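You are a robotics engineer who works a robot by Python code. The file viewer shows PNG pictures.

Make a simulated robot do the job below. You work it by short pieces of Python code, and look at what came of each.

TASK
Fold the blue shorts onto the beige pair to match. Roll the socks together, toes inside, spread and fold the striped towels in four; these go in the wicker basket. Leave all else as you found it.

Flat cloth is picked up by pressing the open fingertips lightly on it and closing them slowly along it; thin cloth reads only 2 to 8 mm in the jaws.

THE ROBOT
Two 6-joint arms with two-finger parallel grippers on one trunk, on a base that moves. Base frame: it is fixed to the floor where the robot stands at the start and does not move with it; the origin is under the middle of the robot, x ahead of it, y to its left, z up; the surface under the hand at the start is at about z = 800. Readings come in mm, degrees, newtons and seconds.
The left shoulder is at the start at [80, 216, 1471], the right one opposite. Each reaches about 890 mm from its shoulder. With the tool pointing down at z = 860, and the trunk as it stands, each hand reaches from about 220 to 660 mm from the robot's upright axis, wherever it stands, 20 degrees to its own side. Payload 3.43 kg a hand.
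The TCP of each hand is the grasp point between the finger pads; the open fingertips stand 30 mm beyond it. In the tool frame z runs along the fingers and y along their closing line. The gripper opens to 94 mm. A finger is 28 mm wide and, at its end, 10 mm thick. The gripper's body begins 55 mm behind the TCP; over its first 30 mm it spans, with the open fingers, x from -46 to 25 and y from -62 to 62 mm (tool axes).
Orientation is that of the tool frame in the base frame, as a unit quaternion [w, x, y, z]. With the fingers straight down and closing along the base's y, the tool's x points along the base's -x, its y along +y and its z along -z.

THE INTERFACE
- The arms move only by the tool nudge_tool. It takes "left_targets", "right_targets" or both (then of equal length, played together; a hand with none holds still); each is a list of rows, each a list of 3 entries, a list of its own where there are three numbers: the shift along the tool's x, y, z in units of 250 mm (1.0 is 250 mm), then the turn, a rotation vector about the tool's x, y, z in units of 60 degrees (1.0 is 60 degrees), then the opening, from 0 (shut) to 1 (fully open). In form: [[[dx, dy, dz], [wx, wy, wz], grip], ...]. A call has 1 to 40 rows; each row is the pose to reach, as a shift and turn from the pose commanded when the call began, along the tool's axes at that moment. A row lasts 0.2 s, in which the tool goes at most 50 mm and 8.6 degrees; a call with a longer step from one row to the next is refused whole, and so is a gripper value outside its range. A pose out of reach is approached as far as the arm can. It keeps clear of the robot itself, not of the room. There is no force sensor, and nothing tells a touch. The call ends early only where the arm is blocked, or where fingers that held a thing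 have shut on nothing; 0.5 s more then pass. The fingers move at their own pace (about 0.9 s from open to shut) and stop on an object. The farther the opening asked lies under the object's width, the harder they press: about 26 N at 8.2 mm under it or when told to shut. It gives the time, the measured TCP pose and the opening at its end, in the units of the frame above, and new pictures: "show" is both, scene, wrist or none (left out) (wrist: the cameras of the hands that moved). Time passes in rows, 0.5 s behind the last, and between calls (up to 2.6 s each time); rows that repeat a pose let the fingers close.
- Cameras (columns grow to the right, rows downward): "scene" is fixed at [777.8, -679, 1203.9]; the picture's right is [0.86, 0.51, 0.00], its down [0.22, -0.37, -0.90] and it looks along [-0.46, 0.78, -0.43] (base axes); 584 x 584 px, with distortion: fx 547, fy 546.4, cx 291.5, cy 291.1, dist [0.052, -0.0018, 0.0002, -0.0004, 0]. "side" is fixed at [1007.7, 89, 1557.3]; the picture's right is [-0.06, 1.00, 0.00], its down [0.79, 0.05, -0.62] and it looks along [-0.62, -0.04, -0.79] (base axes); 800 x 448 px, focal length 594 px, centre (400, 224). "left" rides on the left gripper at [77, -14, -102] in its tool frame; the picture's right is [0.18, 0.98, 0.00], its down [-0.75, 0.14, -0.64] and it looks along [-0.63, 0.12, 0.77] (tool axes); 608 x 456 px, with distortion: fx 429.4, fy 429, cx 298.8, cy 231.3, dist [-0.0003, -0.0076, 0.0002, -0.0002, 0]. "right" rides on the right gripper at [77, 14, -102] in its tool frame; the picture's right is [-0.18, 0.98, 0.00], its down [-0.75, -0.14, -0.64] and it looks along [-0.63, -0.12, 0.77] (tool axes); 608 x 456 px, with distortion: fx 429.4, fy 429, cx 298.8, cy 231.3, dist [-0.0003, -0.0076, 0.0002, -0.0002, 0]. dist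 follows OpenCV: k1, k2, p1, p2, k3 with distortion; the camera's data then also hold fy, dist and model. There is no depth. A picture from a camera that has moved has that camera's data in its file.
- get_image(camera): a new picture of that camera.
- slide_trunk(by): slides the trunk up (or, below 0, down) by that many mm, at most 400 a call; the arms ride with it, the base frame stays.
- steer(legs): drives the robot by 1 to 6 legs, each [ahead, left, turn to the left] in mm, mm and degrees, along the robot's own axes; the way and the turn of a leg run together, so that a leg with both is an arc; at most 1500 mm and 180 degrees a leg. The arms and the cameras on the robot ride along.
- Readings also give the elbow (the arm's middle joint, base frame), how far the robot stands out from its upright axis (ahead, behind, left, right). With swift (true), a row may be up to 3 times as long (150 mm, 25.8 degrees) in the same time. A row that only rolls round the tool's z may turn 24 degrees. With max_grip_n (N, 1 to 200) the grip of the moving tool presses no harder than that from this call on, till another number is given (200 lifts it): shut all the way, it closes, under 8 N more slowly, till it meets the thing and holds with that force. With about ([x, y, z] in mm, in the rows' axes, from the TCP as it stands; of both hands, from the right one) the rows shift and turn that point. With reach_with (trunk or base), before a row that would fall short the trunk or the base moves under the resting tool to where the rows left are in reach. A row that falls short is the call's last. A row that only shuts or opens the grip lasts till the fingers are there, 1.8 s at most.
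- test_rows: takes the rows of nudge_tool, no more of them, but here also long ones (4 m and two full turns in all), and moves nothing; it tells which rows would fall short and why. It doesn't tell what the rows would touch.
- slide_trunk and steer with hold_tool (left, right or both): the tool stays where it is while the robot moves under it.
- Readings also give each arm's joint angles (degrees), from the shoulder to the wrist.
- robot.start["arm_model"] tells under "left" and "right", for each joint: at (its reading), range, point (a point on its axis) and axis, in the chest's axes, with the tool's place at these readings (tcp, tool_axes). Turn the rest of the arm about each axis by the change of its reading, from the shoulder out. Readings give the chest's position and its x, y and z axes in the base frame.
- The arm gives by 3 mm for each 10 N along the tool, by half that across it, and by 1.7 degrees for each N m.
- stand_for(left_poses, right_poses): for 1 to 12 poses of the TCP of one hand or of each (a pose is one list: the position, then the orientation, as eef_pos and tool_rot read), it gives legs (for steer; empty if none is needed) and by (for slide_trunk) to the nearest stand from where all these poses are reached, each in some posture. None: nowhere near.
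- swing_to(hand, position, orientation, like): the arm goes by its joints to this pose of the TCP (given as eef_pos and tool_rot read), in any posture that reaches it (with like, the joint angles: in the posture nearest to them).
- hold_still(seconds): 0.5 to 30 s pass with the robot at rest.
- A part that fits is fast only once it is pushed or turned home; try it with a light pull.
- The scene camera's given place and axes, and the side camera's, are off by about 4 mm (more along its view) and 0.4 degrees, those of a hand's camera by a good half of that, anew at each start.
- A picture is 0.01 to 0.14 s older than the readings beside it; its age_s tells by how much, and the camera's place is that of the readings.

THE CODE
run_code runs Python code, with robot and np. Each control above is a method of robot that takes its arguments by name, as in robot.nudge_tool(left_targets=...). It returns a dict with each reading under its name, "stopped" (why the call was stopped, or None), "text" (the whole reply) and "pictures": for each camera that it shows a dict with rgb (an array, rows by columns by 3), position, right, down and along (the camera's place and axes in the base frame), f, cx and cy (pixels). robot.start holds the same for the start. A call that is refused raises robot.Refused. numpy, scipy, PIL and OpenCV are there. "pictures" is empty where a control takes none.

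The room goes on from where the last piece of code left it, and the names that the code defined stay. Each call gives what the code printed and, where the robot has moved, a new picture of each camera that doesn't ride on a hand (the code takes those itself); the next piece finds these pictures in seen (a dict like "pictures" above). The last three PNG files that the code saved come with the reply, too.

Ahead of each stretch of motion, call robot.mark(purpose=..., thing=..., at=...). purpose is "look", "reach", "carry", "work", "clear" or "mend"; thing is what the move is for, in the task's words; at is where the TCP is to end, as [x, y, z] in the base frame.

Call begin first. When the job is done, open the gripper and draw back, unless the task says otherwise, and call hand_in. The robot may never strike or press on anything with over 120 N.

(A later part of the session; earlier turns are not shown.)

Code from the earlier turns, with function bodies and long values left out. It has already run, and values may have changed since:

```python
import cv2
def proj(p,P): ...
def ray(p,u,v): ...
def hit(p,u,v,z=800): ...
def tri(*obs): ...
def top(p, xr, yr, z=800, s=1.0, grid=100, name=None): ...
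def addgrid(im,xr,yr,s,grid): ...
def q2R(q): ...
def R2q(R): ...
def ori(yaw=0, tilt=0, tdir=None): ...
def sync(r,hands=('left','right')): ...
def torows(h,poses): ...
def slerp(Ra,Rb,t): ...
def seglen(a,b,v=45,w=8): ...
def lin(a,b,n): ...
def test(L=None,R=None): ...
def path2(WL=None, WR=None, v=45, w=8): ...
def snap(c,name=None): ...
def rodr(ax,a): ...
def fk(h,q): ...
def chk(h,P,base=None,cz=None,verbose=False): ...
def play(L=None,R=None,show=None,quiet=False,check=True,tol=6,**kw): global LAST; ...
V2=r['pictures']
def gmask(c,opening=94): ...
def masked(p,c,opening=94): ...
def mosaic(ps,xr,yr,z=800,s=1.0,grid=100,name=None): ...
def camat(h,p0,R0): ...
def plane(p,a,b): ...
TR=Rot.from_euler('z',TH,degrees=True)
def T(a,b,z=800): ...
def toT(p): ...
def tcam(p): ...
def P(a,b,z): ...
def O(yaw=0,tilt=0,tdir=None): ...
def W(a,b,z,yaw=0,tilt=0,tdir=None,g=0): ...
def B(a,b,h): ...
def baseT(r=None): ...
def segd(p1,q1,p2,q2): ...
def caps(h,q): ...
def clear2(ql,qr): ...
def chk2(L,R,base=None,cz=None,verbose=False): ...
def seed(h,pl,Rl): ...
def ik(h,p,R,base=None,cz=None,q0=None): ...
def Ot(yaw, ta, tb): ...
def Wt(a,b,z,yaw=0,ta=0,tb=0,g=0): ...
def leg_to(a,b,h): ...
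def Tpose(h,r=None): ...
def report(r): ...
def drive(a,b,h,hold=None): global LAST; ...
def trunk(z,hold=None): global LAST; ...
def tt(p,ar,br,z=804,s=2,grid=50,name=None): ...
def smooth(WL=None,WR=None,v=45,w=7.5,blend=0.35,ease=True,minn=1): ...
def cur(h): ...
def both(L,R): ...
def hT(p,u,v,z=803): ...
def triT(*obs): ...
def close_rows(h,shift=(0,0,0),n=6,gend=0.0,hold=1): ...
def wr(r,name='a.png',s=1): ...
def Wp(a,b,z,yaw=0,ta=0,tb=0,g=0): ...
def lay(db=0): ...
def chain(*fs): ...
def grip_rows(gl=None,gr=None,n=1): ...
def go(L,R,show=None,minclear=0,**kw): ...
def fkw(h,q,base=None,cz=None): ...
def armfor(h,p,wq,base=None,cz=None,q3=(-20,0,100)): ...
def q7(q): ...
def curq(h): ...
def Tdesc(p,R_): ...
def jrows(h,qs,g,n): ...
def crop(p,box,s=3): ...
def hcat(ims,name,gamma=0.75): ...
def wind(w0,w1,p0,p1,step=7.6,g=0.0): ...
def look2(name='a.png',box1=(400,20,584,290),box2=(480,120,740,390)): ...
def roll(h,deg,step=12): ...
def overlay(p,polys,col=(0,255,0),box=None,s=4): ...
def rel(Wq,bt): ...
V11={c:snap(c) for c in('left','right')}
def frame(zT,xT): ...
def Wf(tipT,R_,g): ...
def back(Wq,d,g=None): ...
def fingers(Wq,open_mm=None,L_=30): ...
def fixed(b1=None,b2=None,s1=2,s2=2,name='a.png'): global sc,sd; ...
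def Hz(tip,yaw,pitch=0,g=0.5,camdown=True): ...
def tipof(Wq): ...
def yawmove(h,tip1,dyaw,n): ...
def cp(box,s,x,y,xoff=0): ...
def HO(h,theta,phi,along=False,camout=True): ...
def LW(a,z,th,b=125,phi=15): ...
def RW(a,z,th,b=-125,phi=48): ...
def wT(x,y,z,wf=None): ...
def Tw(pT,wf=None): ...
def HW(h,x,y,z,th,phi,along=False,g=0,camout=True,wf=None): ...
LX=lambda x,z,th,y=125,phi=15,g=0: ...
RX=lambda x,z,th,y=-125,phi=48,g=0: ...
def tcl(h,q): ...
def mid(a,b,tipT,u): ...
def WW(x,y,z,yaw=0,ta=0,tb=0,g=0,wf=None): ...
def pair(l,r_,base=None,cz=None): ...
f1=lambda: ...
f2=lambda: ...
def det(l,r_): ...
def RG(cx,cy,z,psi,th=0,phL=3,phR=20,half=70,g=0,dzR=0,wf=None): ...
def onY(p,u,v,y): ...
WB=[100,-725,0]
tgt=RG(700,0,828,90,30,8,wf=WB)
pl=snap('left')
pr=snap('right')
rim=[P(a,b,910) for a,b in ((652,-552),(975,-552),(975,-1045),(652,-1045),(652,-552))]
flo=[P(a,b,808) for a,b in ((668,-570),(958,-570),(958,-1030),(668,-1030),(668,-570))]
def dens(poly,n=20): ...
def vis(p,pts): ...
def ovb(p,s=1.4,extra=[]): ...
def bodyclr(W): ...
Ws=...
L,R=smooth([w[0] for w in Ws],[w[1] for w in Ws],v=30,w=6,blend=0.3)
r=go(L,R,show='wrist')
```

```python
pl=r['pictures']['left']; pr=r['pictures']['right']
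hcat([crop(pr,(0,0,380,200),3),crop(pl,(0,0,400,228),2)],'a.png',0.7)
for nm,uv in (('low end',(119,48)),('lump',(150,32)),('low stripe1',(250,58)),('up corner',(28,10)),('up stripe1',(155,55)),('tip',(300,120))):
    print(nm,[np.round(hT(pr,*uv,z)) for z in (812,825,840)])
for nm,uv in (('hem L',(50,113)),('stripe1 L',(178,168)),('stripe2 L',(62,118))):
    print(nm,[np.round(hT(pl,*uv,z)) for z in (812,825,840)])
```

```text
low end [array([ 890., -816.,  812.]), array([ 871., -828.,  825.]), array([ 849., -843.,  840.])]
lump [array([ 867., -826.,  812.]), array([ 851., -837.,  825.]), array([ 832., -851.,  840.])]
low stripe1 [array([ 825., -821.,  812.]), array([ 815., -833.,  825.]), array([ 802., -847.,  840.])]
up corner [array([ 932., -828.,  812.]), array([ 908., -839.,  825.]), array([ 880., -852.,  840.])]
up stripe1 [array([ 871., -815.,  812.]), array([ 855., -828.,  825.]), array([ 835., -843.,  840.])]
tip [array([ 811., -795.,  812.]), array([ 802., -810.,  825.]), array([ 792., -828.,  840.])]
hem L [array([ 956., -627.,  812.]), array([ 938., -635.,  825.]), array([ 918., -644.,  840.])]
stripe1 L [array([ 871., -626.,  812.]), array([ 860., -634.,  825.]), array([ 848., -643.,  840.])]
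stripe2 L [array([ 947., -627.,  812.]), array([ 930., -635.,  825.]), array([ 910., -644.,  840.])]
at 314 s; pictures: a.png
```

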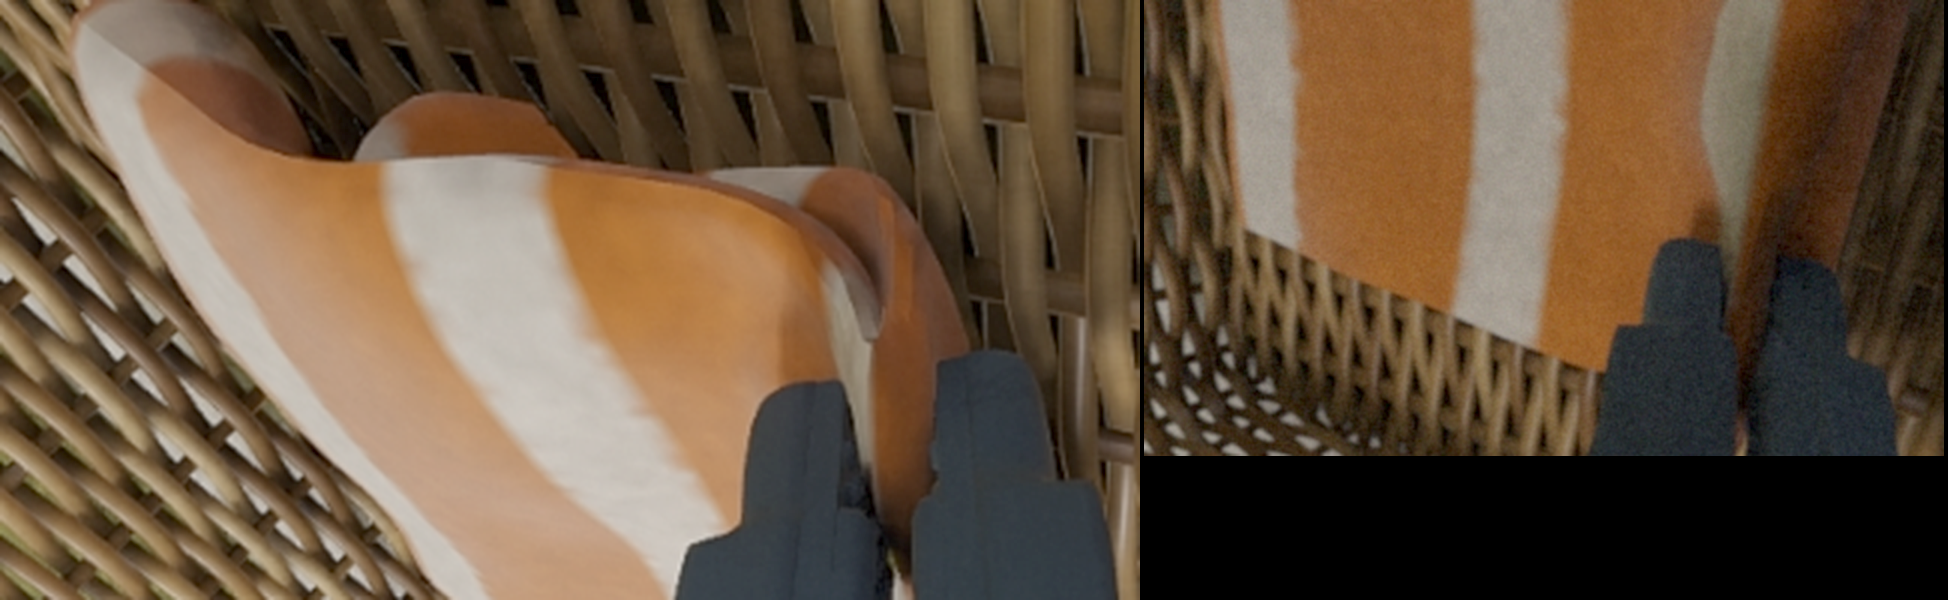

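```python
hcat([crop(pr,(0,0,330,300),3),crop(pl,(0,0,330,228),2.8)],'a.png',0.7)
import scipy.ndimage as ndi
def white(p):
    im=p['rgb'].astype(float); return ndi.gaussian_filter(im[...,2]/(im[...,0]+5),1.2)
wl,wrr=white(pl),white(pr)
def edges(row,lo,hi,th=0.6):
    s=np.sign(row[lo:hi]-th); return [lo+i+0.5 for i in np.nonzero(np.diff(s))[0]]
for v in (5,40,80,105): print('L',v,edges(wl[v],30,240))
for v in (70,100,130,160,190,220): print('R',v,edges(wrr[v],30,260))
```

```text
L 5 [np.float64(38.5), np.float64(71.5), np.float64(165.5), np.float64(207.5)]
L 40 [np.float64(42.5), np.float64(75.5), np.float64(167.5), np.float64(209.5)]
L 80 [np.float64(46.5), np.float64(74.5), np.float64(164.5), np.float64(206.5)]
L 105 [np.float64(49.5), np.float64(74.5), np.float64(162.5), np.float64(203.5)]
R 70 [np.float64(46.5), np.float64(65.5), np.float64(129.5), np.float64(181.5)]
R 100 [np.float64(34.5), np.float64(36.5), np.float64(46.5), np.float64(50.5), np.float64(64.5), np.float64(86.5), np.float64(139.5), np.float64(192.5)]
R 130 [np.float64(32.5), np.float64(48.5), np.float64(53.5), np.float64(61.5), np.float64(66.5), np.float64(88.5), np.float64(107.5), np.float64(158.5), np.float64(211.5)]
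R 160 [np.float64(64.5), np.float64(72.5), np.float64(117.5), np.float64(137.5), np.float64(182.5), np.float64(232.5), np.float64(247.5)]
R 190 [np.float64(96.5), np.float64(103.5), np.float64(115.5), np.float64(120.5), np.float64(128.5), np.float64(129.5), np.float64(140.5), np.float64(161.5), np.float64(215.5)]
R 220 [np.float64(121.5), np.float64(124.5), np.float64(166.5), np.float64(187.5), np.float64(222.5)]
at 314 s; pictures: a.png
```

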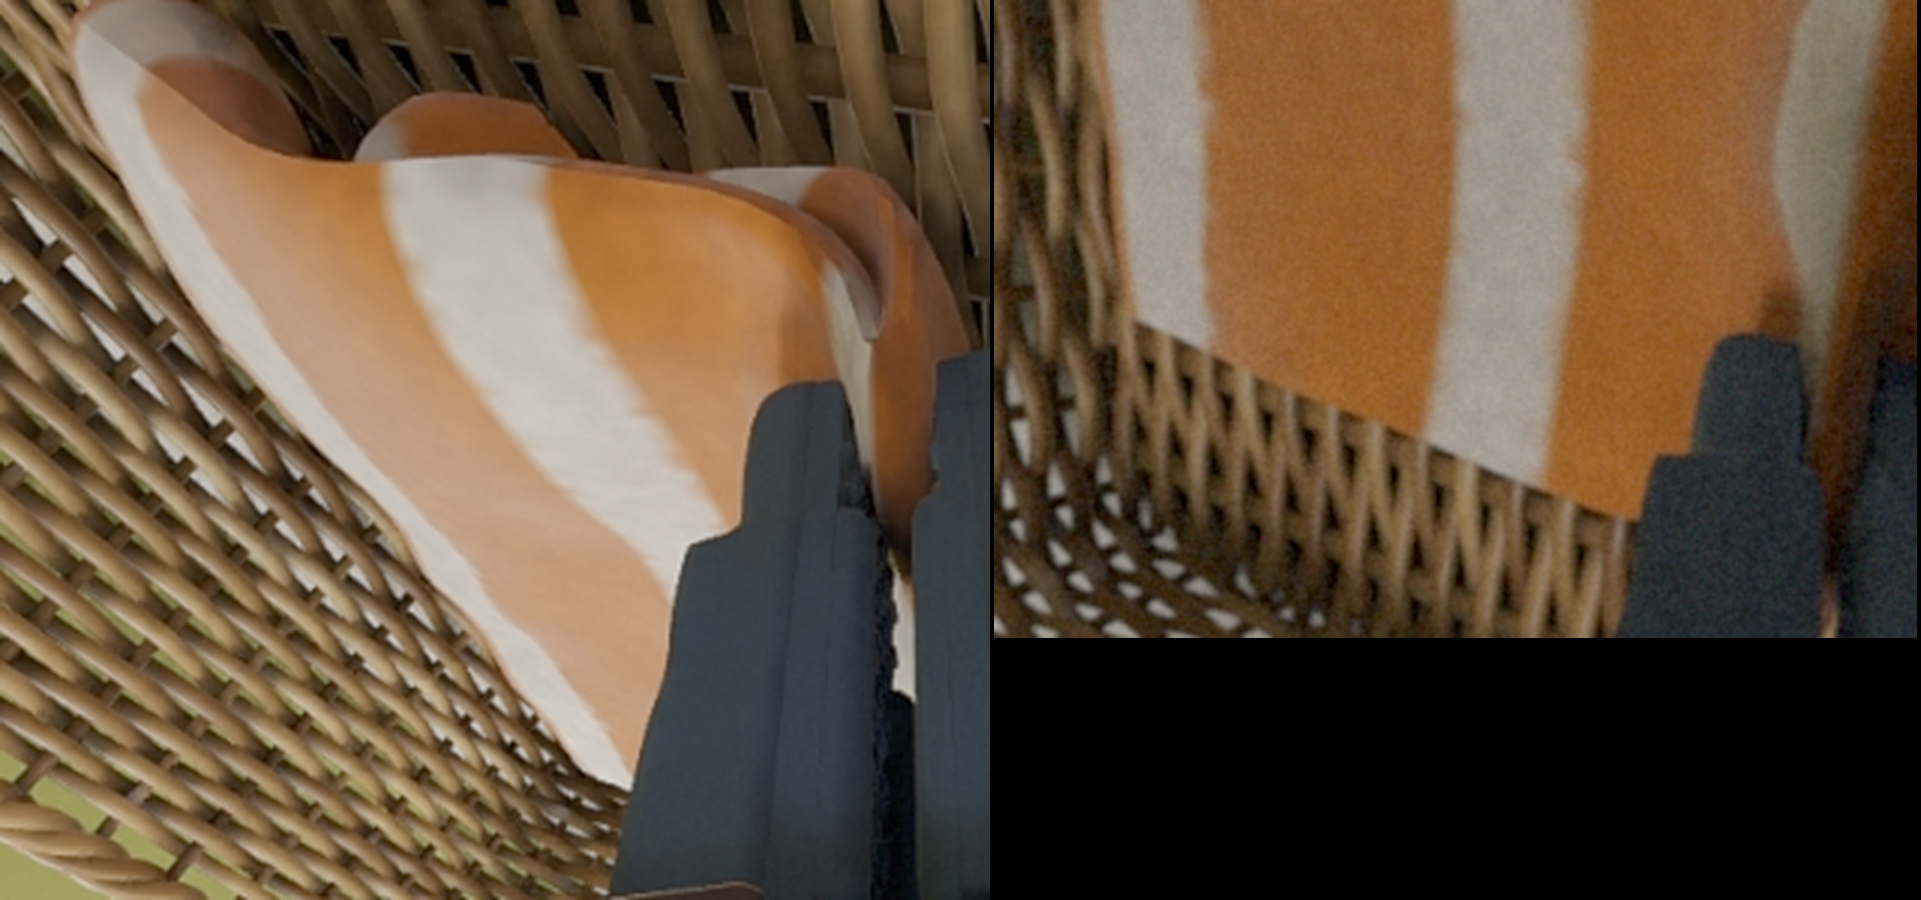

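```python
def rayT(p,u,v):
    c=toT(np.array(p['position'])); d=hT(p,u,v,c[2]-100)-c; return c,d/np.linalg.norm(d)
def prof(p,us,v,start,ds):
    sols=[[np.array(start,float)]]
    for u,dd in zip(us,ds):
        c,d=rayT(p,*( (u,v) if np.isscalar(u) else u)); c2=c[[0,2]]; d2=d[[0,2]]/np.linalg.norm(d[[0,2]]); new=[]
        for s in sols:
            w=s[-1]-c2; t=w@d2; h2=dd*dd-(w@w-t*t)
            for sg in ((1,-1) if h2>0 else (0,)): new.append(s+[c2+d2*(t+sg*np.sqrt(max(h2,0)))])
        sols=new
    for s in sols:
        if min(q[1] for q in s)>810: print([tuple(np.round(q).astype(int).tolist()) for q in s])
print(toT(np.array(pl['position'])),toT(np.array(pr['position'])))
prof(pl,(206.5,164.5,74.5,46.5),80,(806,832),(40,19,41,19))
prof(pr,(181.5,129.5,65.5,46.5),70,(806,834),(40,19,41,19))
```

```text
[ 749.7 -717.1  962.3] [ 741.8 -915.6  913.1]
[(806, 832), (846, 829), (865, 829), (905, 836), (924, 835)]
[(806, 832), (846, 829), (865, 829), (905, 836), (898, 854)]
[(806, 832), (846, 829), (865, 829), (863, 870), (882, 866)]
[(806, 832), (846, 829), (865, 829), (863, 870), (854, 887)]
[(806, 832), (846, 829), (849, 848), (890, 849), (909, 846)]
[(806, 832), (846, 829), (849, 848), (890, 849), (882, 866)]
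[(806, 832), (846, 829), (849, 848), (842, 888), (860, 882)]
[(806, 832), (846, 829), (849, 848), (842, 888), (830, 903)]
[(806, 832), (816, 871), (834, 865), (875, 861), (893, 858)]
[(806, 832), (816, 871), (834, 865), (875, 861), (866, 878)]
[(806, 832), (816, 871), (834, 865), (821, 904), (839, 897)]
[(806, 832), (816, 871), (834, 865), (821, 904), (809, 919)]
[(806, 832), (816, 871), (813, 890), (852, 879), (871, 874)]
[(806, 832), (816, 871), (813, 890), (852, 879), (842, 895)]
[(806, 832), (816, 871), (813, 890), (794, 926), (811, 917)]
[(806, 832), (816, 871), (813, 890), (794, 926), (781, 940)]
[(806, 834), (845, 825), (863, 832), (904, 830), (923, 828)]
[(806, 834), (845, 825), (863, 832), (904, 830), (890, 843)]
[(806, 834), (845, 825), (863, 832), (838, 864), (856, 859)]
[(806, 834), (845, 825), (863, 832), (838, 864), (822, 875)]
[(806, 834), (845, 825), (844, 844), (885, 840), (903, 837)]
[(806, 834), (845, 825), (844, 844), (885, 840), (870, 852)]
[(806, 834), (845, 825), (844, 844), (816, 875), (835, 869)]
[(806, 834), (845, 825), (844, 844), (816, 875), (801, 885)]
[(806, 834), (791, 871), (810, 867), (850, 858), (868, 853)]
[(806, 834), (791, 871), (810, 867), (850, 858), (835, 869)]
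[(806, 834), (791, 871), (810, 867), (779, 894), (796, 887)]
[(806, 834), (791, 871), (810, 867), (779, 894), (762, 903)]
[(806, 834), (791, 871), (781, 887), (819, 873), (838, 868)]
[(806, 834), (791, 871), (781, 887), (819, 873), (804, 884)]
[(806, 834), (791, 871), (781, 887), (747, 910), (764, 902)]
[(806, 834), (791, 871), (781, 887), (747, 910), (730, 919)]
at 314 s; pictures: none, as the robot has not moved
```

```python
for x,th,z in ((675,15,831),(660,8,832),(652,4,832),(645,2,833)):
    l,r_=RG(x,-3,z,90,th,8,dzR=4,wf=WB); print(x,th,pair(l,r_),bodyclr(l),bodyclr(r_))
```

```text
675 15 L[-12  36  43   5 -63  99] e0 m41 R[ -7  35  43  21 -62 -93] e0 m41 clr[48. 82.] 28 28
660 8 L[-12  39  38   7 -68  99] e0 m36 R[ -7  38  39  20 -68 -91] e0 m37 clr[48. 83.] 26 26
652 4 L[-11  42  33   8 -70  99] e0 m31 R[ -7  41  35  21 -70 -90] e0 m33 clr[48. 84.] 24 25
645 2 L[-11  42  33   8 -72  99] e0 m31 R[ -7  41  35  21 -72 -89] e0 m33 clr[48. 85.] 20 20
at 314 s; pictures: none, as the robot has not moved
```

```python
Ws=[RG(675,-3,836,90,16,8,dzR=4,wf=WB),RG(653,-3,833,90,5,8,dzR=4,wf=WB)]
L,R=smooth([w[0] for w in Ws],[w[1] for w in Ws],v=20,w=6,blend=0.3)
r=go(L,R,show='wrist')
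pl=r['pictures']['left']; pr=r['pictures']['right']
hcat([crop(pr,(0,0,400,300),2.6),crop(pl,(0,0,400,300),2)],'a.png',0.7)
```

```text
5 rows {'err': 0.1, 'marg': 33.5, 'arm': 47.6, 'trunk': 81.1, 'elbz': 1138.0} every row is in reach
left T[ 750.6 -654.7  862.8] z-axis [0.09, -0.14, -0.99] y-axis [-1.0, -0.0, -0.09] grip 7.6 err [ 0.2 -0.9  0.2] j [-12, 40, 37, 7, -70, 100]
right T[ 750.1 -809.1  865.6] z-axis [0.08, 0.35, -0.93] y-axis [-1.0, 0.0, -0.09] grip 7.6 err [-0.4 -0.8  0.5] j [-6, 38, 39, 21, -71, -90]
t 315.2 baseT [  99.5 -728.9    0.1] chest z 1425.1 stopped None
at 315 s; pictures: scene, side, a.png
```

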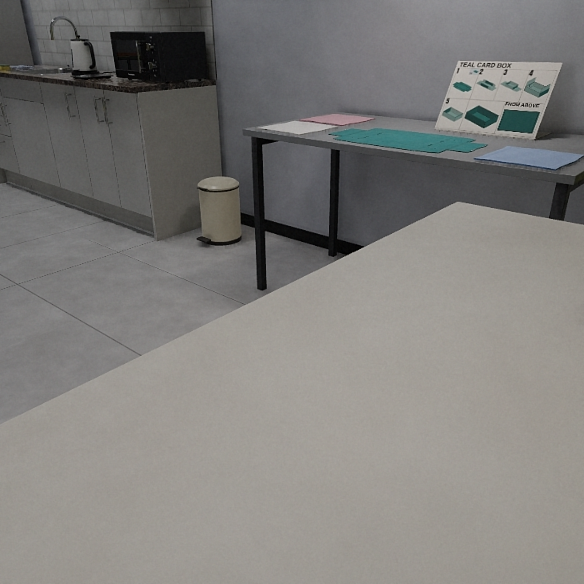

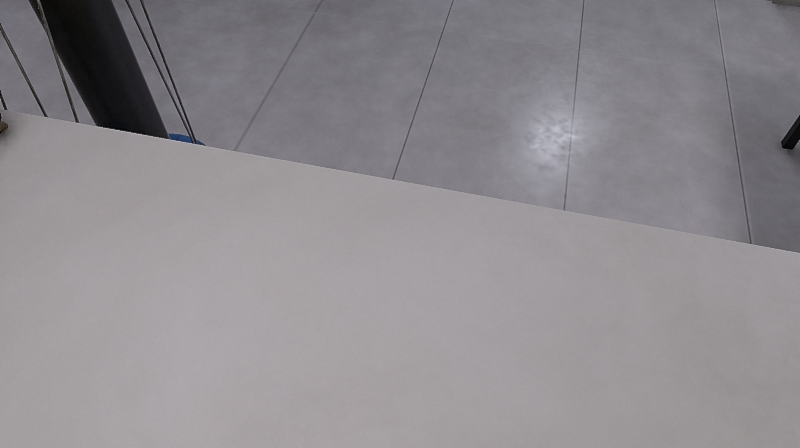

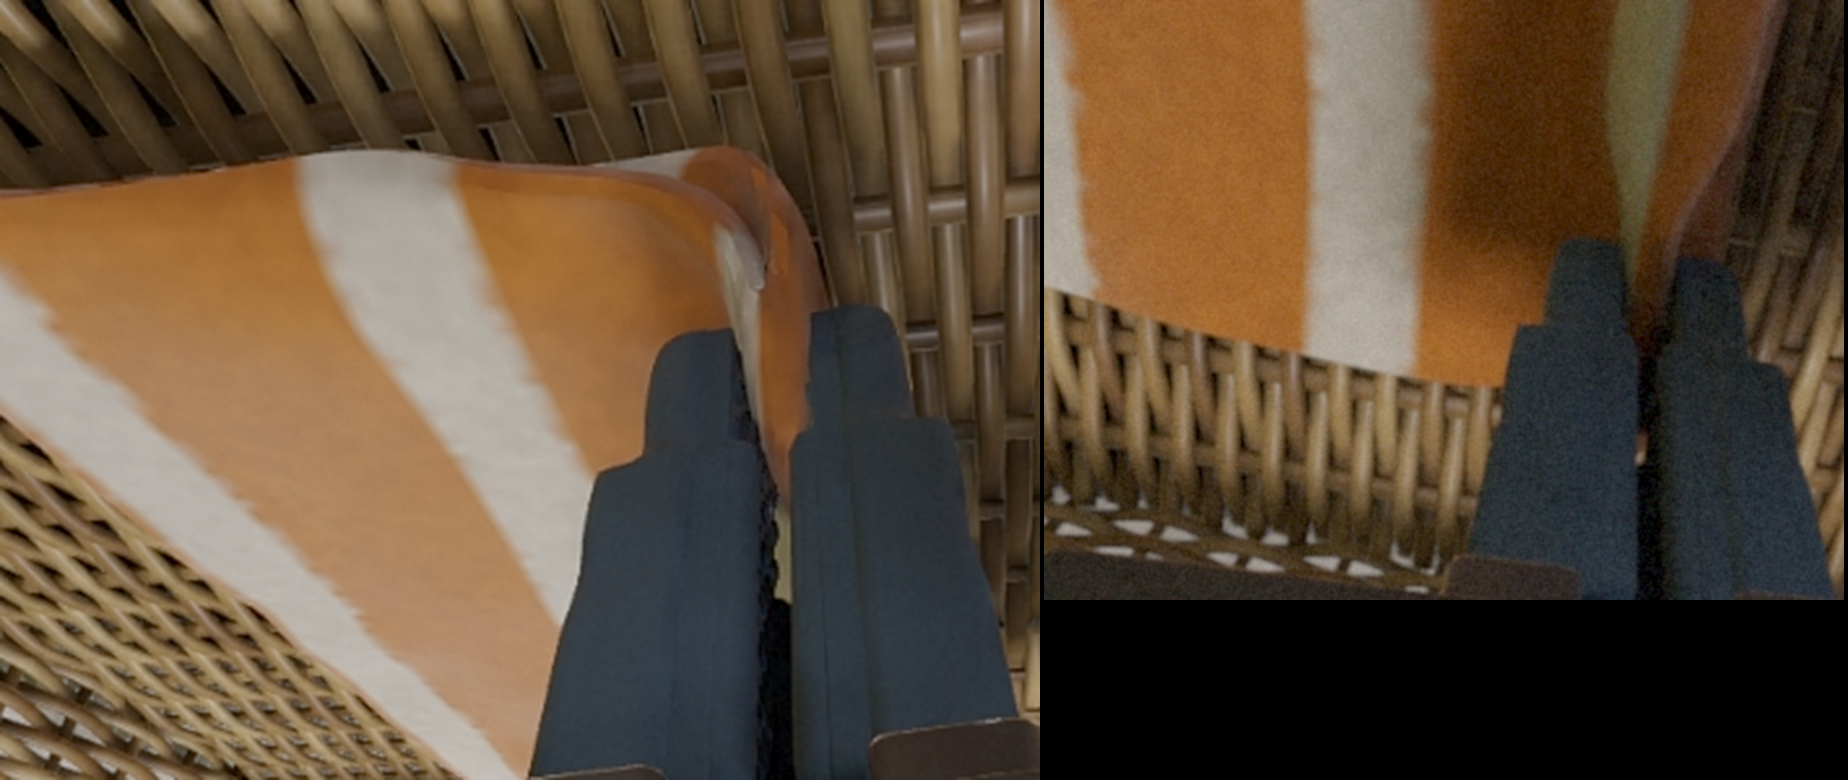

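```python
O1=RG(653,-3,833,90,5,8,dzR=4,g=0.42,wf=WB); O2=RG(660,-3,885,90,10,8,half=75,dzR=4,g=0.5,wf=WB)
lL=WW(640,130,1010,45,30,-15,0.6,wf=WB); lR=WW(660,-150,1000,70,25,25,0.6,wf=WB)
L,R=chain(lambda:(lin(cur('left'),O1[0],3),lin(cur('right'),O1[1],3)),lambda:smooth([O2[0],lL],[O2[1],lR],v=40,w=7.5))
print([(bodyclr(a),bodyclr(b)) for a,b in zip(L,R)])
robot.mark(purpose='clear',thing='orange striped towel',at=[float(v) for v in lR[0]])
if min(min(bodyclr(a),bodyclr(b)) for a,b in zip(L,R))>12:
    r=go(L,R,show='wrist',minclear=10)
    pl=r['pictures']['left']; pr=r['pictures']['right']
    hcat([crop(pl,(0,0,608,456),1.3),crop(pr,(0,0,608,456),1.7)],'a.png',0.75)
```

```text
[(24, 24), (24, 24), (24, 24), (26, 26), (44, 42), (54, 53), (66, 64), (81, 77), (95, 89), (108, 99), (120, 110), (127, 116)]
12 rows {'err': 0.2, 'marg': 27.9, 'arm': 47.6, 'trunk': 79.9, 'elbz': 1092.0} every row is in reach
left T[ 724.7 -588.9 1035.6] z-axis [0.5, -0.25, -0.83] y-axis [-0.56, 0.64, -0.52] grip 56.0 err [-0.4 -1.3  0.6] j [-4, 18, 100, 12, -86, 51]
right T[ 747.  -888.4 1024.5] z-axis [0.41, 0.41, -0.81] y-axis [-0.88, 0.4, -0.25] grip 55.4 err [-0.7 -1.1  0. ] j [4, 23, 89, 26, -87, -69]
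t 324.3 baseT [  99.5 -728.9    0.1] chest z 1425.1 stopped None
at 324 s; pictures: scene, side, a.png
```

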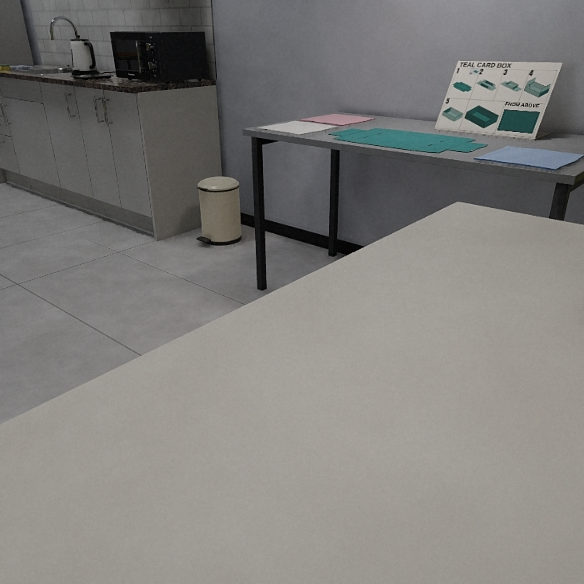

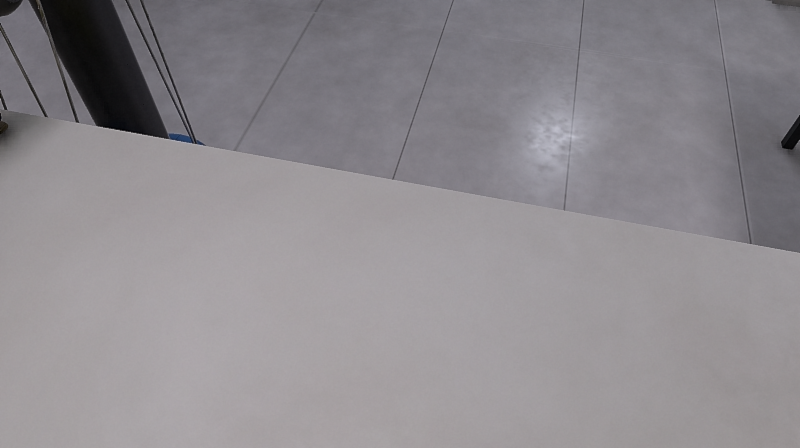

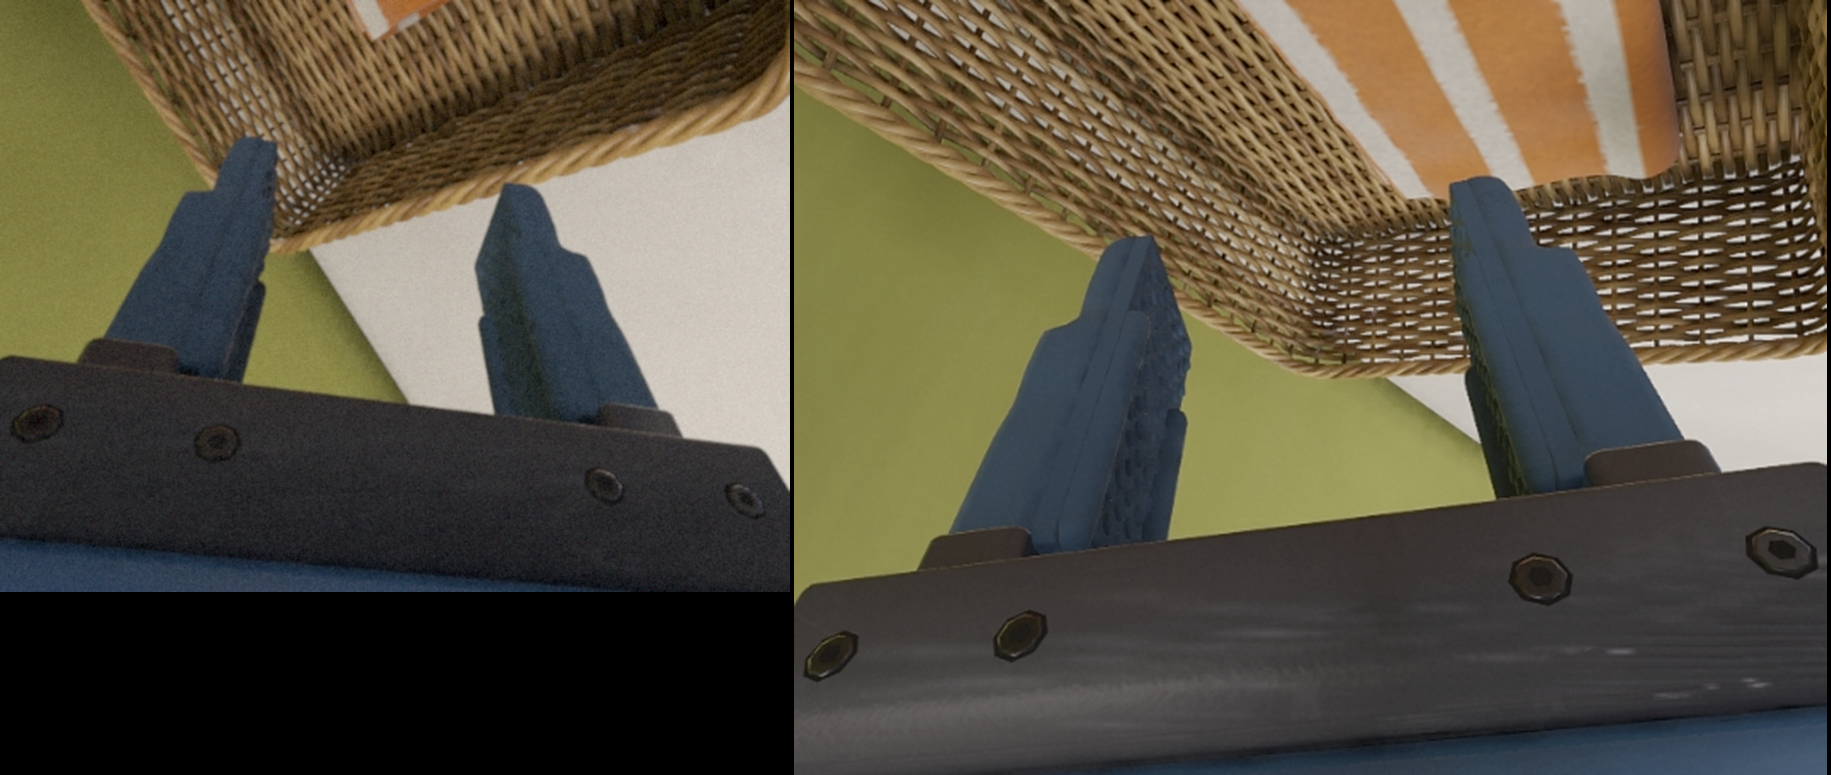

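```python
found=[]
def scan(nm,v,d=0):
    if isinstance(v,dict):
        if 'rgb' in v and 'position' in v: found.append((nm,v)); return
        if d<3:
            for k,x in v.items(): scan(nm+'.'+str(k),x,d+1)
    elif isinstance(v,(list,tuple)) and d<2 and len(v)<30:
        for i,x in enumerate(v): scan(f'{nm}[{i}]',x,d+1)
for k,v in list(globals().items()):
    if k not in('found',): scan(k,v)
for nm,v in found:
    c=toT(np.array(v['position']))
    if v['rgb'].shape[1]==608 and c[1]>-200: print(nm,np.round(c),np.round(TR.inv().apply(v['along']),2))
```

```text
S0.right [ 358. -145. 1105.] [ 0.6 -0.  -0.8]
S0.left [ 368.  233. 1095.] [ 0.6  0.2 -0.8]
V1.right [ 368. -184. 1137.] [ 0.7 -0.2 -0.7]
V1.left [ 380.  234. 1152.] [ 0.8  0.2 -0.6]
V2.left [ 405.  240. 1240.] [ 0.9  0.1 -0.3]
V5.right [676. -23. 947.] [ 0.8 -0.1 -0.6]
V5.left [295.  61. 960.] [ 0.6  0.1 -0.8]
V8.left [ 562.  601. 1106.] [ 0.2 -0.7 -0.7]
V8.right [ 294.  432. 1112.] [ 0.5 -0.7 -0.6]
pl_ [577. 138. 976.] [ 0.  -0.8  0.6]
V11.left [ 422.  273. 1100.] [ 0.8  0.1 -0.6]
V11.right [ 647.   44. 1062.] [ 0.8  0.1 -0.6]
V12.right [ 719. -126.  995.] [ 0.4  0.8 -0.5]
V12.left [ 684.  271. 1018.] [ 0.3 -0.7 -0.7]
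V13.right [635.  34. 932.] [ 0.7  0.6 -0.4]
V13.left [ 556.  391. 1113.] [ 0.6 -0.5 -0.6]
at 324 s; pictures: none, as the robot has not moved
```

```python
hcat([crop(V11['left'],(0,0,608,300),1.5),crop(V2['left'],(0,0,608,300),1.5)],'a.png',0.75)
im=tt(V11['left'],(650,1050),(200,780),825,2,50,'b.png')
```

```text
at 324 s; pictures: a.png, b.png
```

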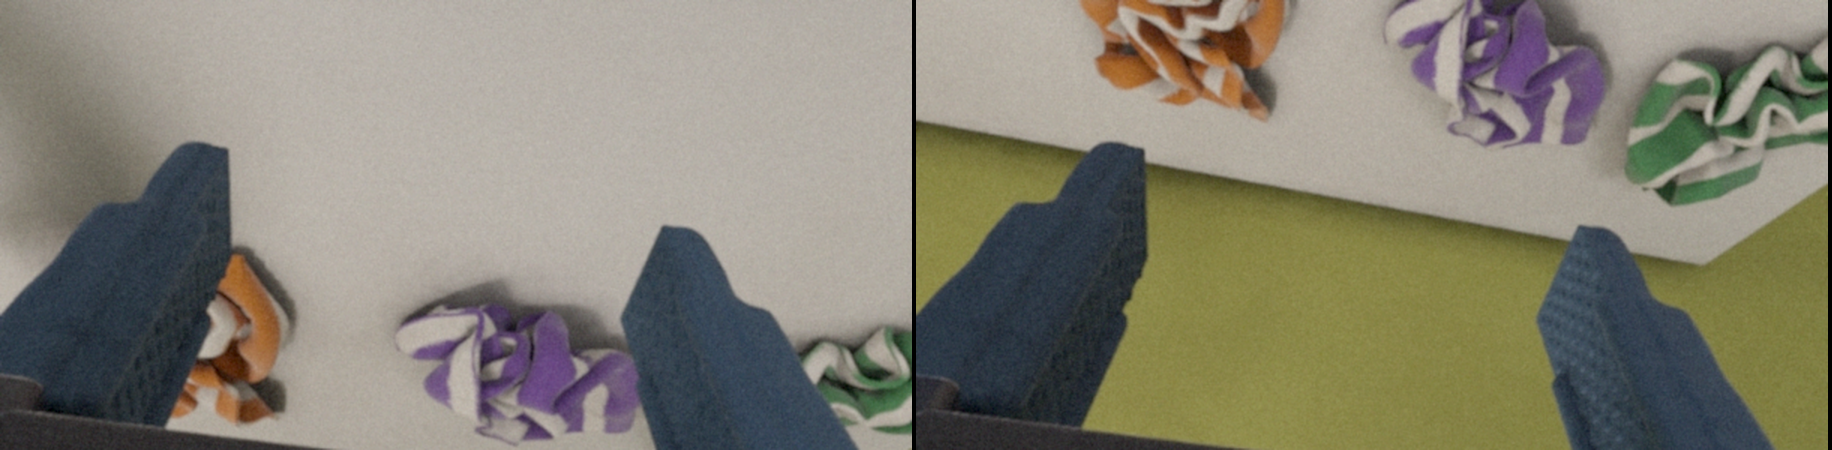

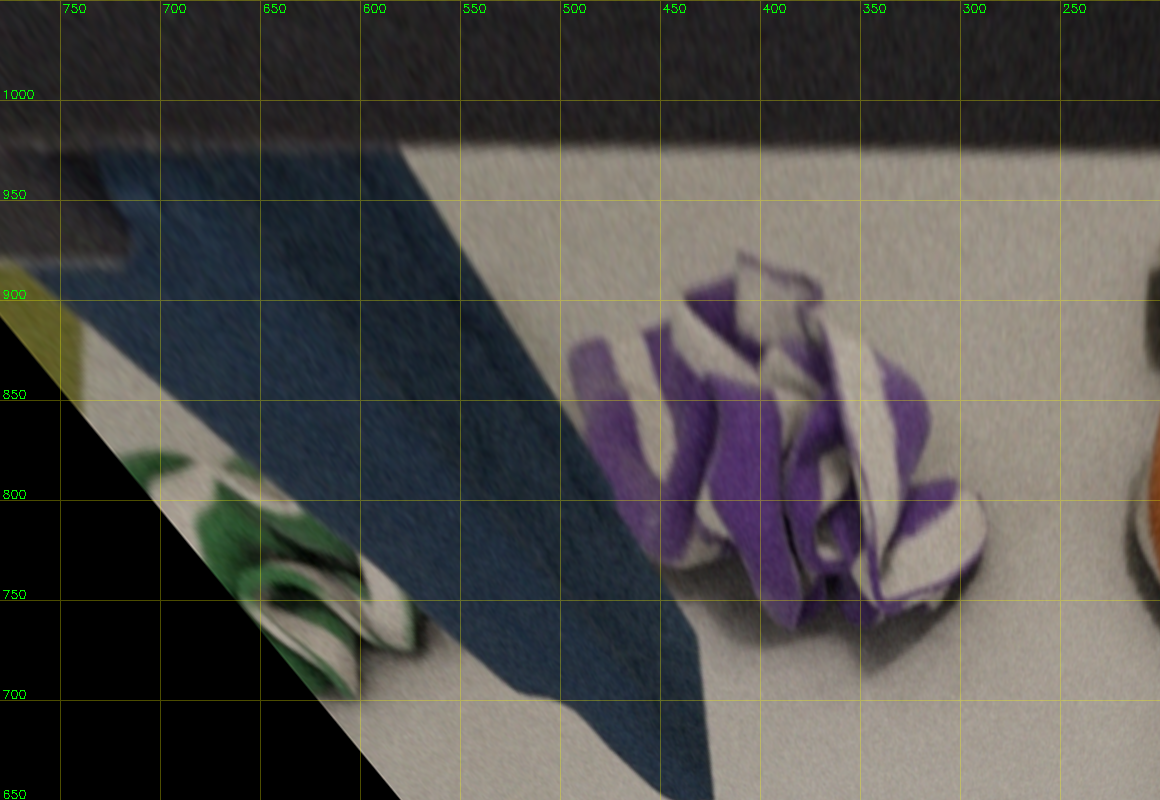

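```python
WP=[100,385,0]
box=[P(a,b,z) for a,b,z in ((740,290,805),(740,495,805),(920,495,830),(920,290,830),(830,390,860))]
def viewof(h,W,pts): return np.round(proj(camat(h,W[0],W[1]),np.array(pts))).astype(int).tolist()
for (x,y,z,yaw,ta,tb) in [(680,-70,985,20,18,8),(700,-70,985,20,20,8),(700,-90,1000,30,22,15),(680,-70,1000,20,24,8)]:
    r_=WW(x,y,z,yaw,ta,tb,0.6,wf=WP); l=WW(x,-y+10,z,-yaw,ta,-tb,0.6,wf=WP)
    print((x,y,z,yaw,ta,tb),viewof('right',r_,box),viewof('left',l,box),pair(l,r_,B(*WP)))
```

```text
(680, -70, 985, 20, 18, 8) [[232, -183], [591, -108], [455, 140], [221, 125], [385, 67]] [[13, -110], [376, -185], [383, 125], [148, 140], [213, 67]] L[-11  32  76   4 -90  -8] e0 m25 R[-12  33  76   4 -89  -7] e0 m26 clr[29. 81.]
(700, -70, 985, 20, 20, 8) [[234, -259], [628, -164], [468, 116], [223, 97], [399, 31]] [[-24, -166], [375, -261], [382, 96], [134, 115], [198, 31]] L[-11  34  72   4 -86  -9] e0 m29 R[-12  35  72   4 -85  -8] e0 m30 clr[29. 82.]
(700, -90, 1000, 30, 22, 15) [[286, -301], [606, -130], [434, 102], [210, 59], [398, 17]] [[-4, -133], [323, -307], [395, 57], [168, 101], [200, 17]] L[ -6  32  77  12 -86 -22] e0 m29 R[ -7  32  77  12 -86 -21] e0 m29 clr[98. 83.]
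(680, -70, 1000, 20, 24, 8) [[233, -246], [610, -160], [458, 101], [223, 82], [388, 26]] [[-5, -162], [376, -248], [381, 82], [145, 100], [210, 26]] L[-12  29  83   3 -87  -8] e0 m28 R[-13  29  83   2 -87  -7] e0 m28 clr[29. 80.]
at 324 s; pictures: none, as the robot has not moved
```

```python
for (x,y,z,yaw,ta,tb) in [(590,-70,975,20,14,6),(590,-80,975,22,12,8),(600,-80,965,22,8,6),(570,-70,990,20,18,6)]:
    r_=WW(x,y,z,yaw,ta,tb,0.7,wf=WP); l=WW(x,-y+10,z,-yaw,ta,-tb,0.7,wf=WP)
    print((x,y,z,yaw,ta,tb),viewof('right',r_,box),viewof('left',l,box),pair(l,r_,B(*WP)))
tw=[P(a,b,825) for a,b in ((730,-630),(730,-825),(875,-825),(875,-630))]
print(viewof('right',WW(590,-80,975,22,12,8,wf=WB),tw))
```

```text
(590, -70, 975, 20, 14, 6) [[234, 27], [510, 63], [422, 230], [224, 220], [353, 189]] [[93, 62], [372, 26], [379, 219], [180, 229], [245, 189]] L[ -14   21   94    3 -100   -5] e0 m15 R[ -15   21   94    2 -100   -4] e0 m15 clr[22. 75.]
(590, -80, 975, 22, 12, 8) [[238, 36], [503, 76], [415, 238], [220, 228], [353, 196]] [[100, 75], [367, 35], [383, 228], [186, 237], [245, 196]] L[ -11   22   94    6 -102   -9] e0 m13 R[ -13   22   93    5 -101   -8] e0 m14 clr[50. 77.]
(600, -80, 965, 22, 8, 6) [[247, 49], [519, 93], [428, 263], [224, 249], [363, 216]] [[84, 92], [358, 48], [379, 249], [174, 262], [235, 216]] L[ -12   25   86    4 -103   -9] e0 m12 R[ -13   26   86    4 -102   -8] e0 m13 clr[42. 79.]
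(570, -70, 990, 20, 18, 6) [[234, 22], [497, 56], [413, 210], [226, 199], [346, 174]] [[106, 55], [371, 21], [377, 199], [188, 210], [251, 174]] L[ -15   16  103    1 -101   -5] e0 m14 R[ -16   17  103    1 -100   -4] e0 m15 clr[22. 73.]
[[504, 77], [232, 36], [218, 192], [419, 206]]
at 324 s; pictures: none, as the robot has not moved
```

```python
r_=WW(598,-80,985,22,16,8,0.6,wf=WB); l=WW(598,95,985,-22,16,-8,0.6,wf=WB)
L,R=smooth([WW(610,125,1000,0,22,-12,0.6,wf=WB),l],[WW(625,-125,995,42,20,15,0.6,wf=WB),r_],v=40,w=8)
robot.mark(purpose='reach',thing='purple striped towel',at=[float(v) for v in WW(598,-80,985,22,16,8,wf=WP)[0]])
r=go(L,R,show='wrist',minclear=10)
VB1=r['pictures']
hcat([crop(VB1['left'],(0,0,608,330),1.4),crop(VB1['right'],(0,0,608,330),1.7)],'b.png',0.75)
r=drive(*WP)
VP1={'left':snap('left'),'right':snap('right')}
hcat([crop(VP1['left'],(40,0,440,270),2.3),crop(VP1['right'],(160,0,560,270),2.3)],'a.png',0.75)
```

```text
10 rows {'err': 0.1, 'marg': 15.6, 'arm': 54.8, 'trunk': 76.3, 'elbz': 1092.1} every row is in reach
left T[ 689.1 -626.5 1014.3] z-axis [0.28, -0.14, -0.95] y-axis [0.38, 0.93, -0.02] grip 56.0 err [-0.6 -0.6  0.8] j [-11, 20, 97, 5, -100, -10]
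right T[ 689.  -809.7 1013.7] z-axis [0.28, 0.14, -0.95] y-axis [-0.38, 0.93, 0.03] grip 55.4 err [-0.8 -0.6  0.2] j [-13, 21, 96, 4, -99, -8]
t 327.6 baseT [  99.5 -728.9    0.1] chest z 1425.1 stopped None
left T[ 687.5  493.1 1013.8] z-axis [0.28, -0.14, -0.95] y-axis [0.37, 0.93, -0.02] grip 56.0 err [0. 0. 0.] j [-11, 20, 97, 5, -100, -10]
right T[ 687.7  310.1 1013.8] z-axis [0.28, 0.14, -0.95] y-axis [-0.38, 0.92, 0.03] grip 55.4 err [0. 0. 0.] j [-13, 21, 96, 4, -99, -8]
t 333.8 baseT [ 97.4 392.1   0.4] chest z 1425.1 stopped None
at 334 s; pictures: scene, side, b.png, a.png
```

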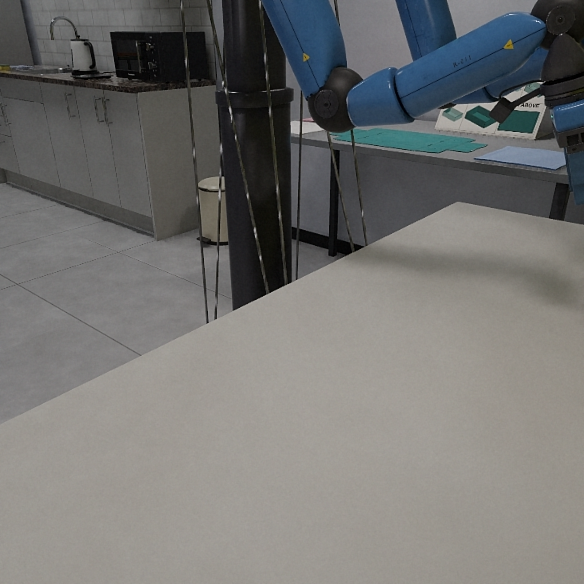

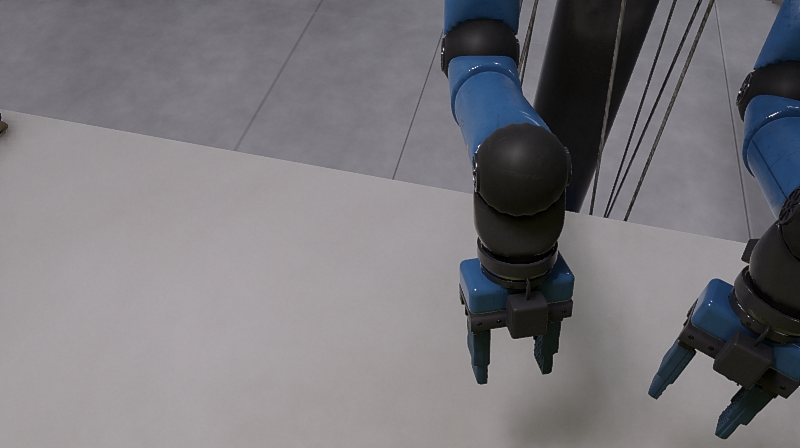

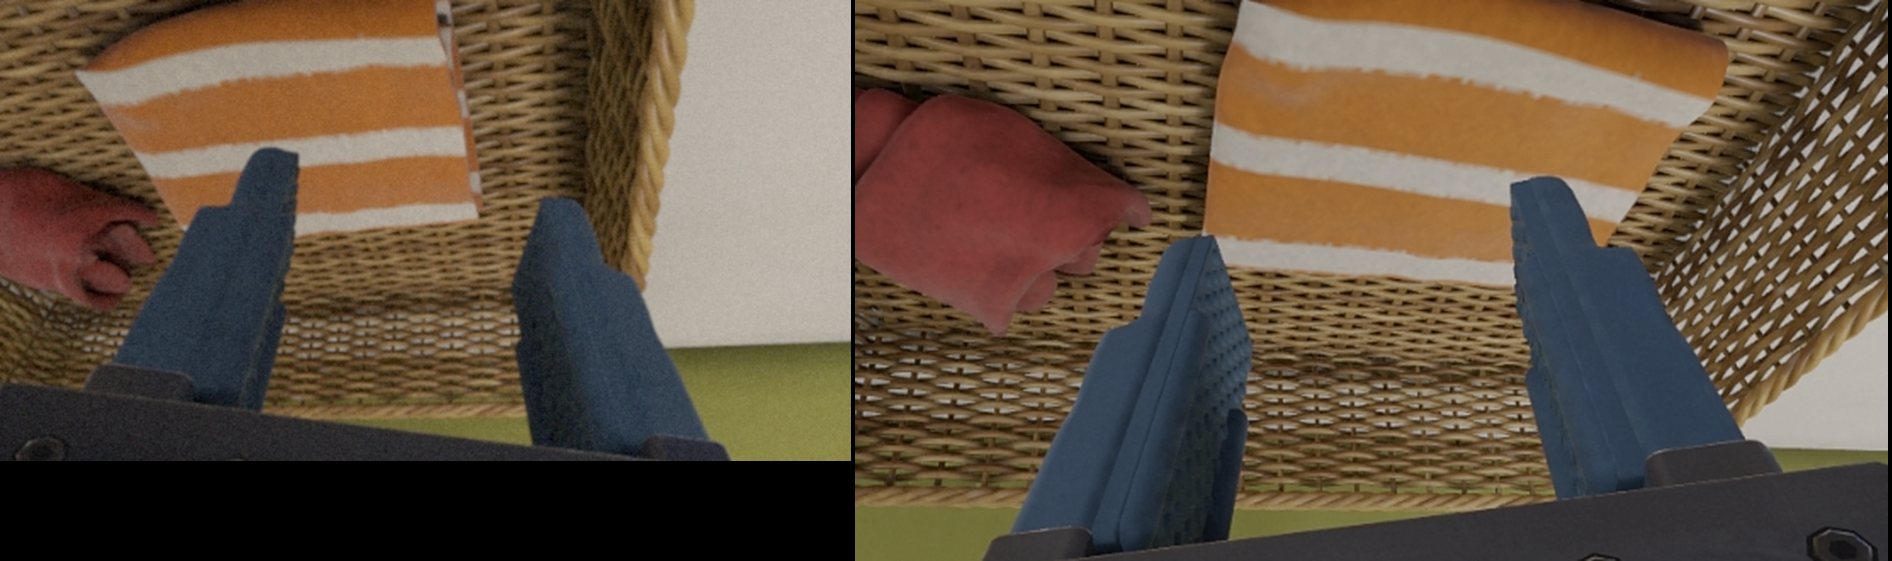

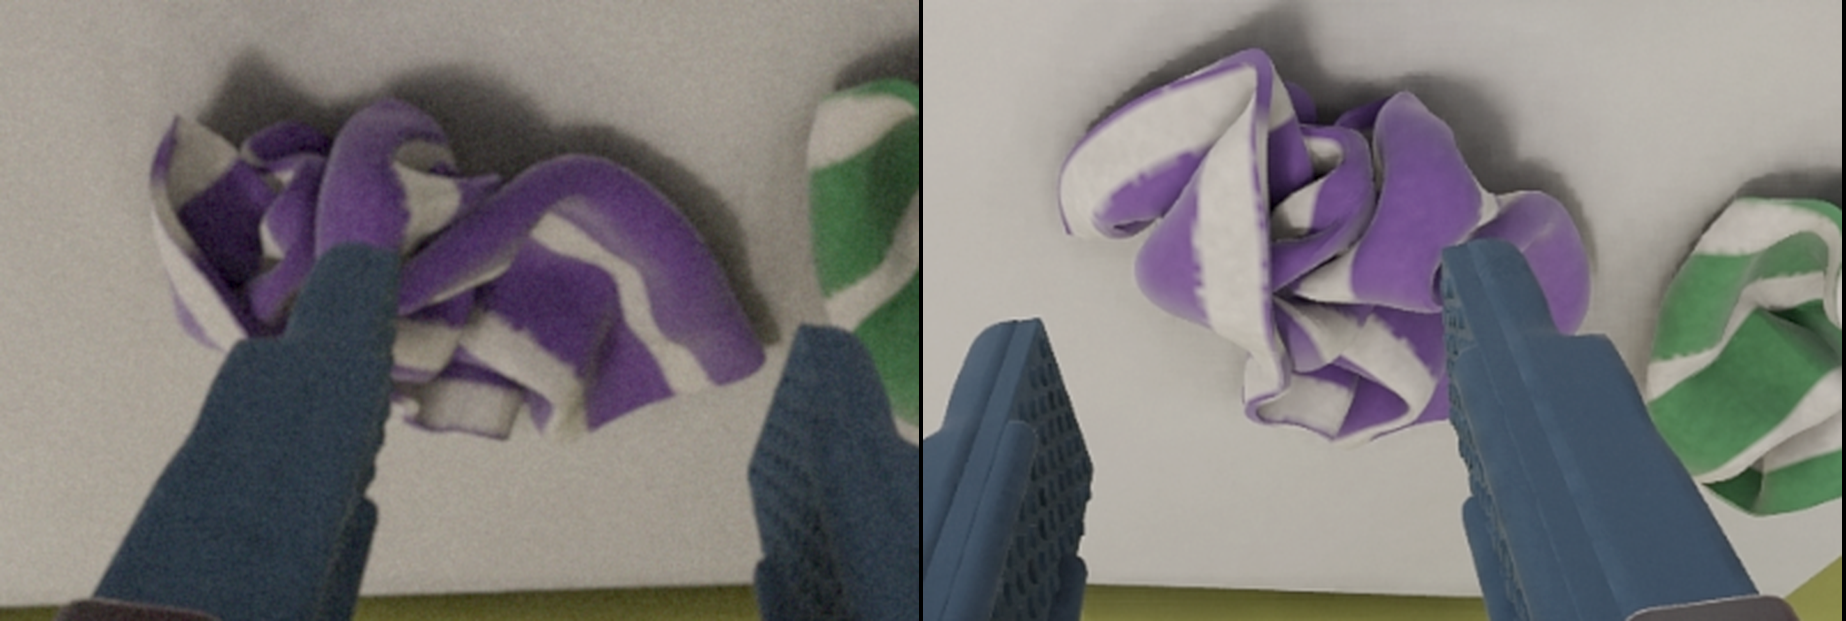

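```python
bR=(205,10,465,205); bL=(95,30,385,205)
hcat([crop(VP1['right'],bR,6.5)],'a.png',0.75)
hcat([crop(VP1['left'],bL,6)],'b.png',0.7)
```

```text
at 334 s; pictures: a.png, b.png
```

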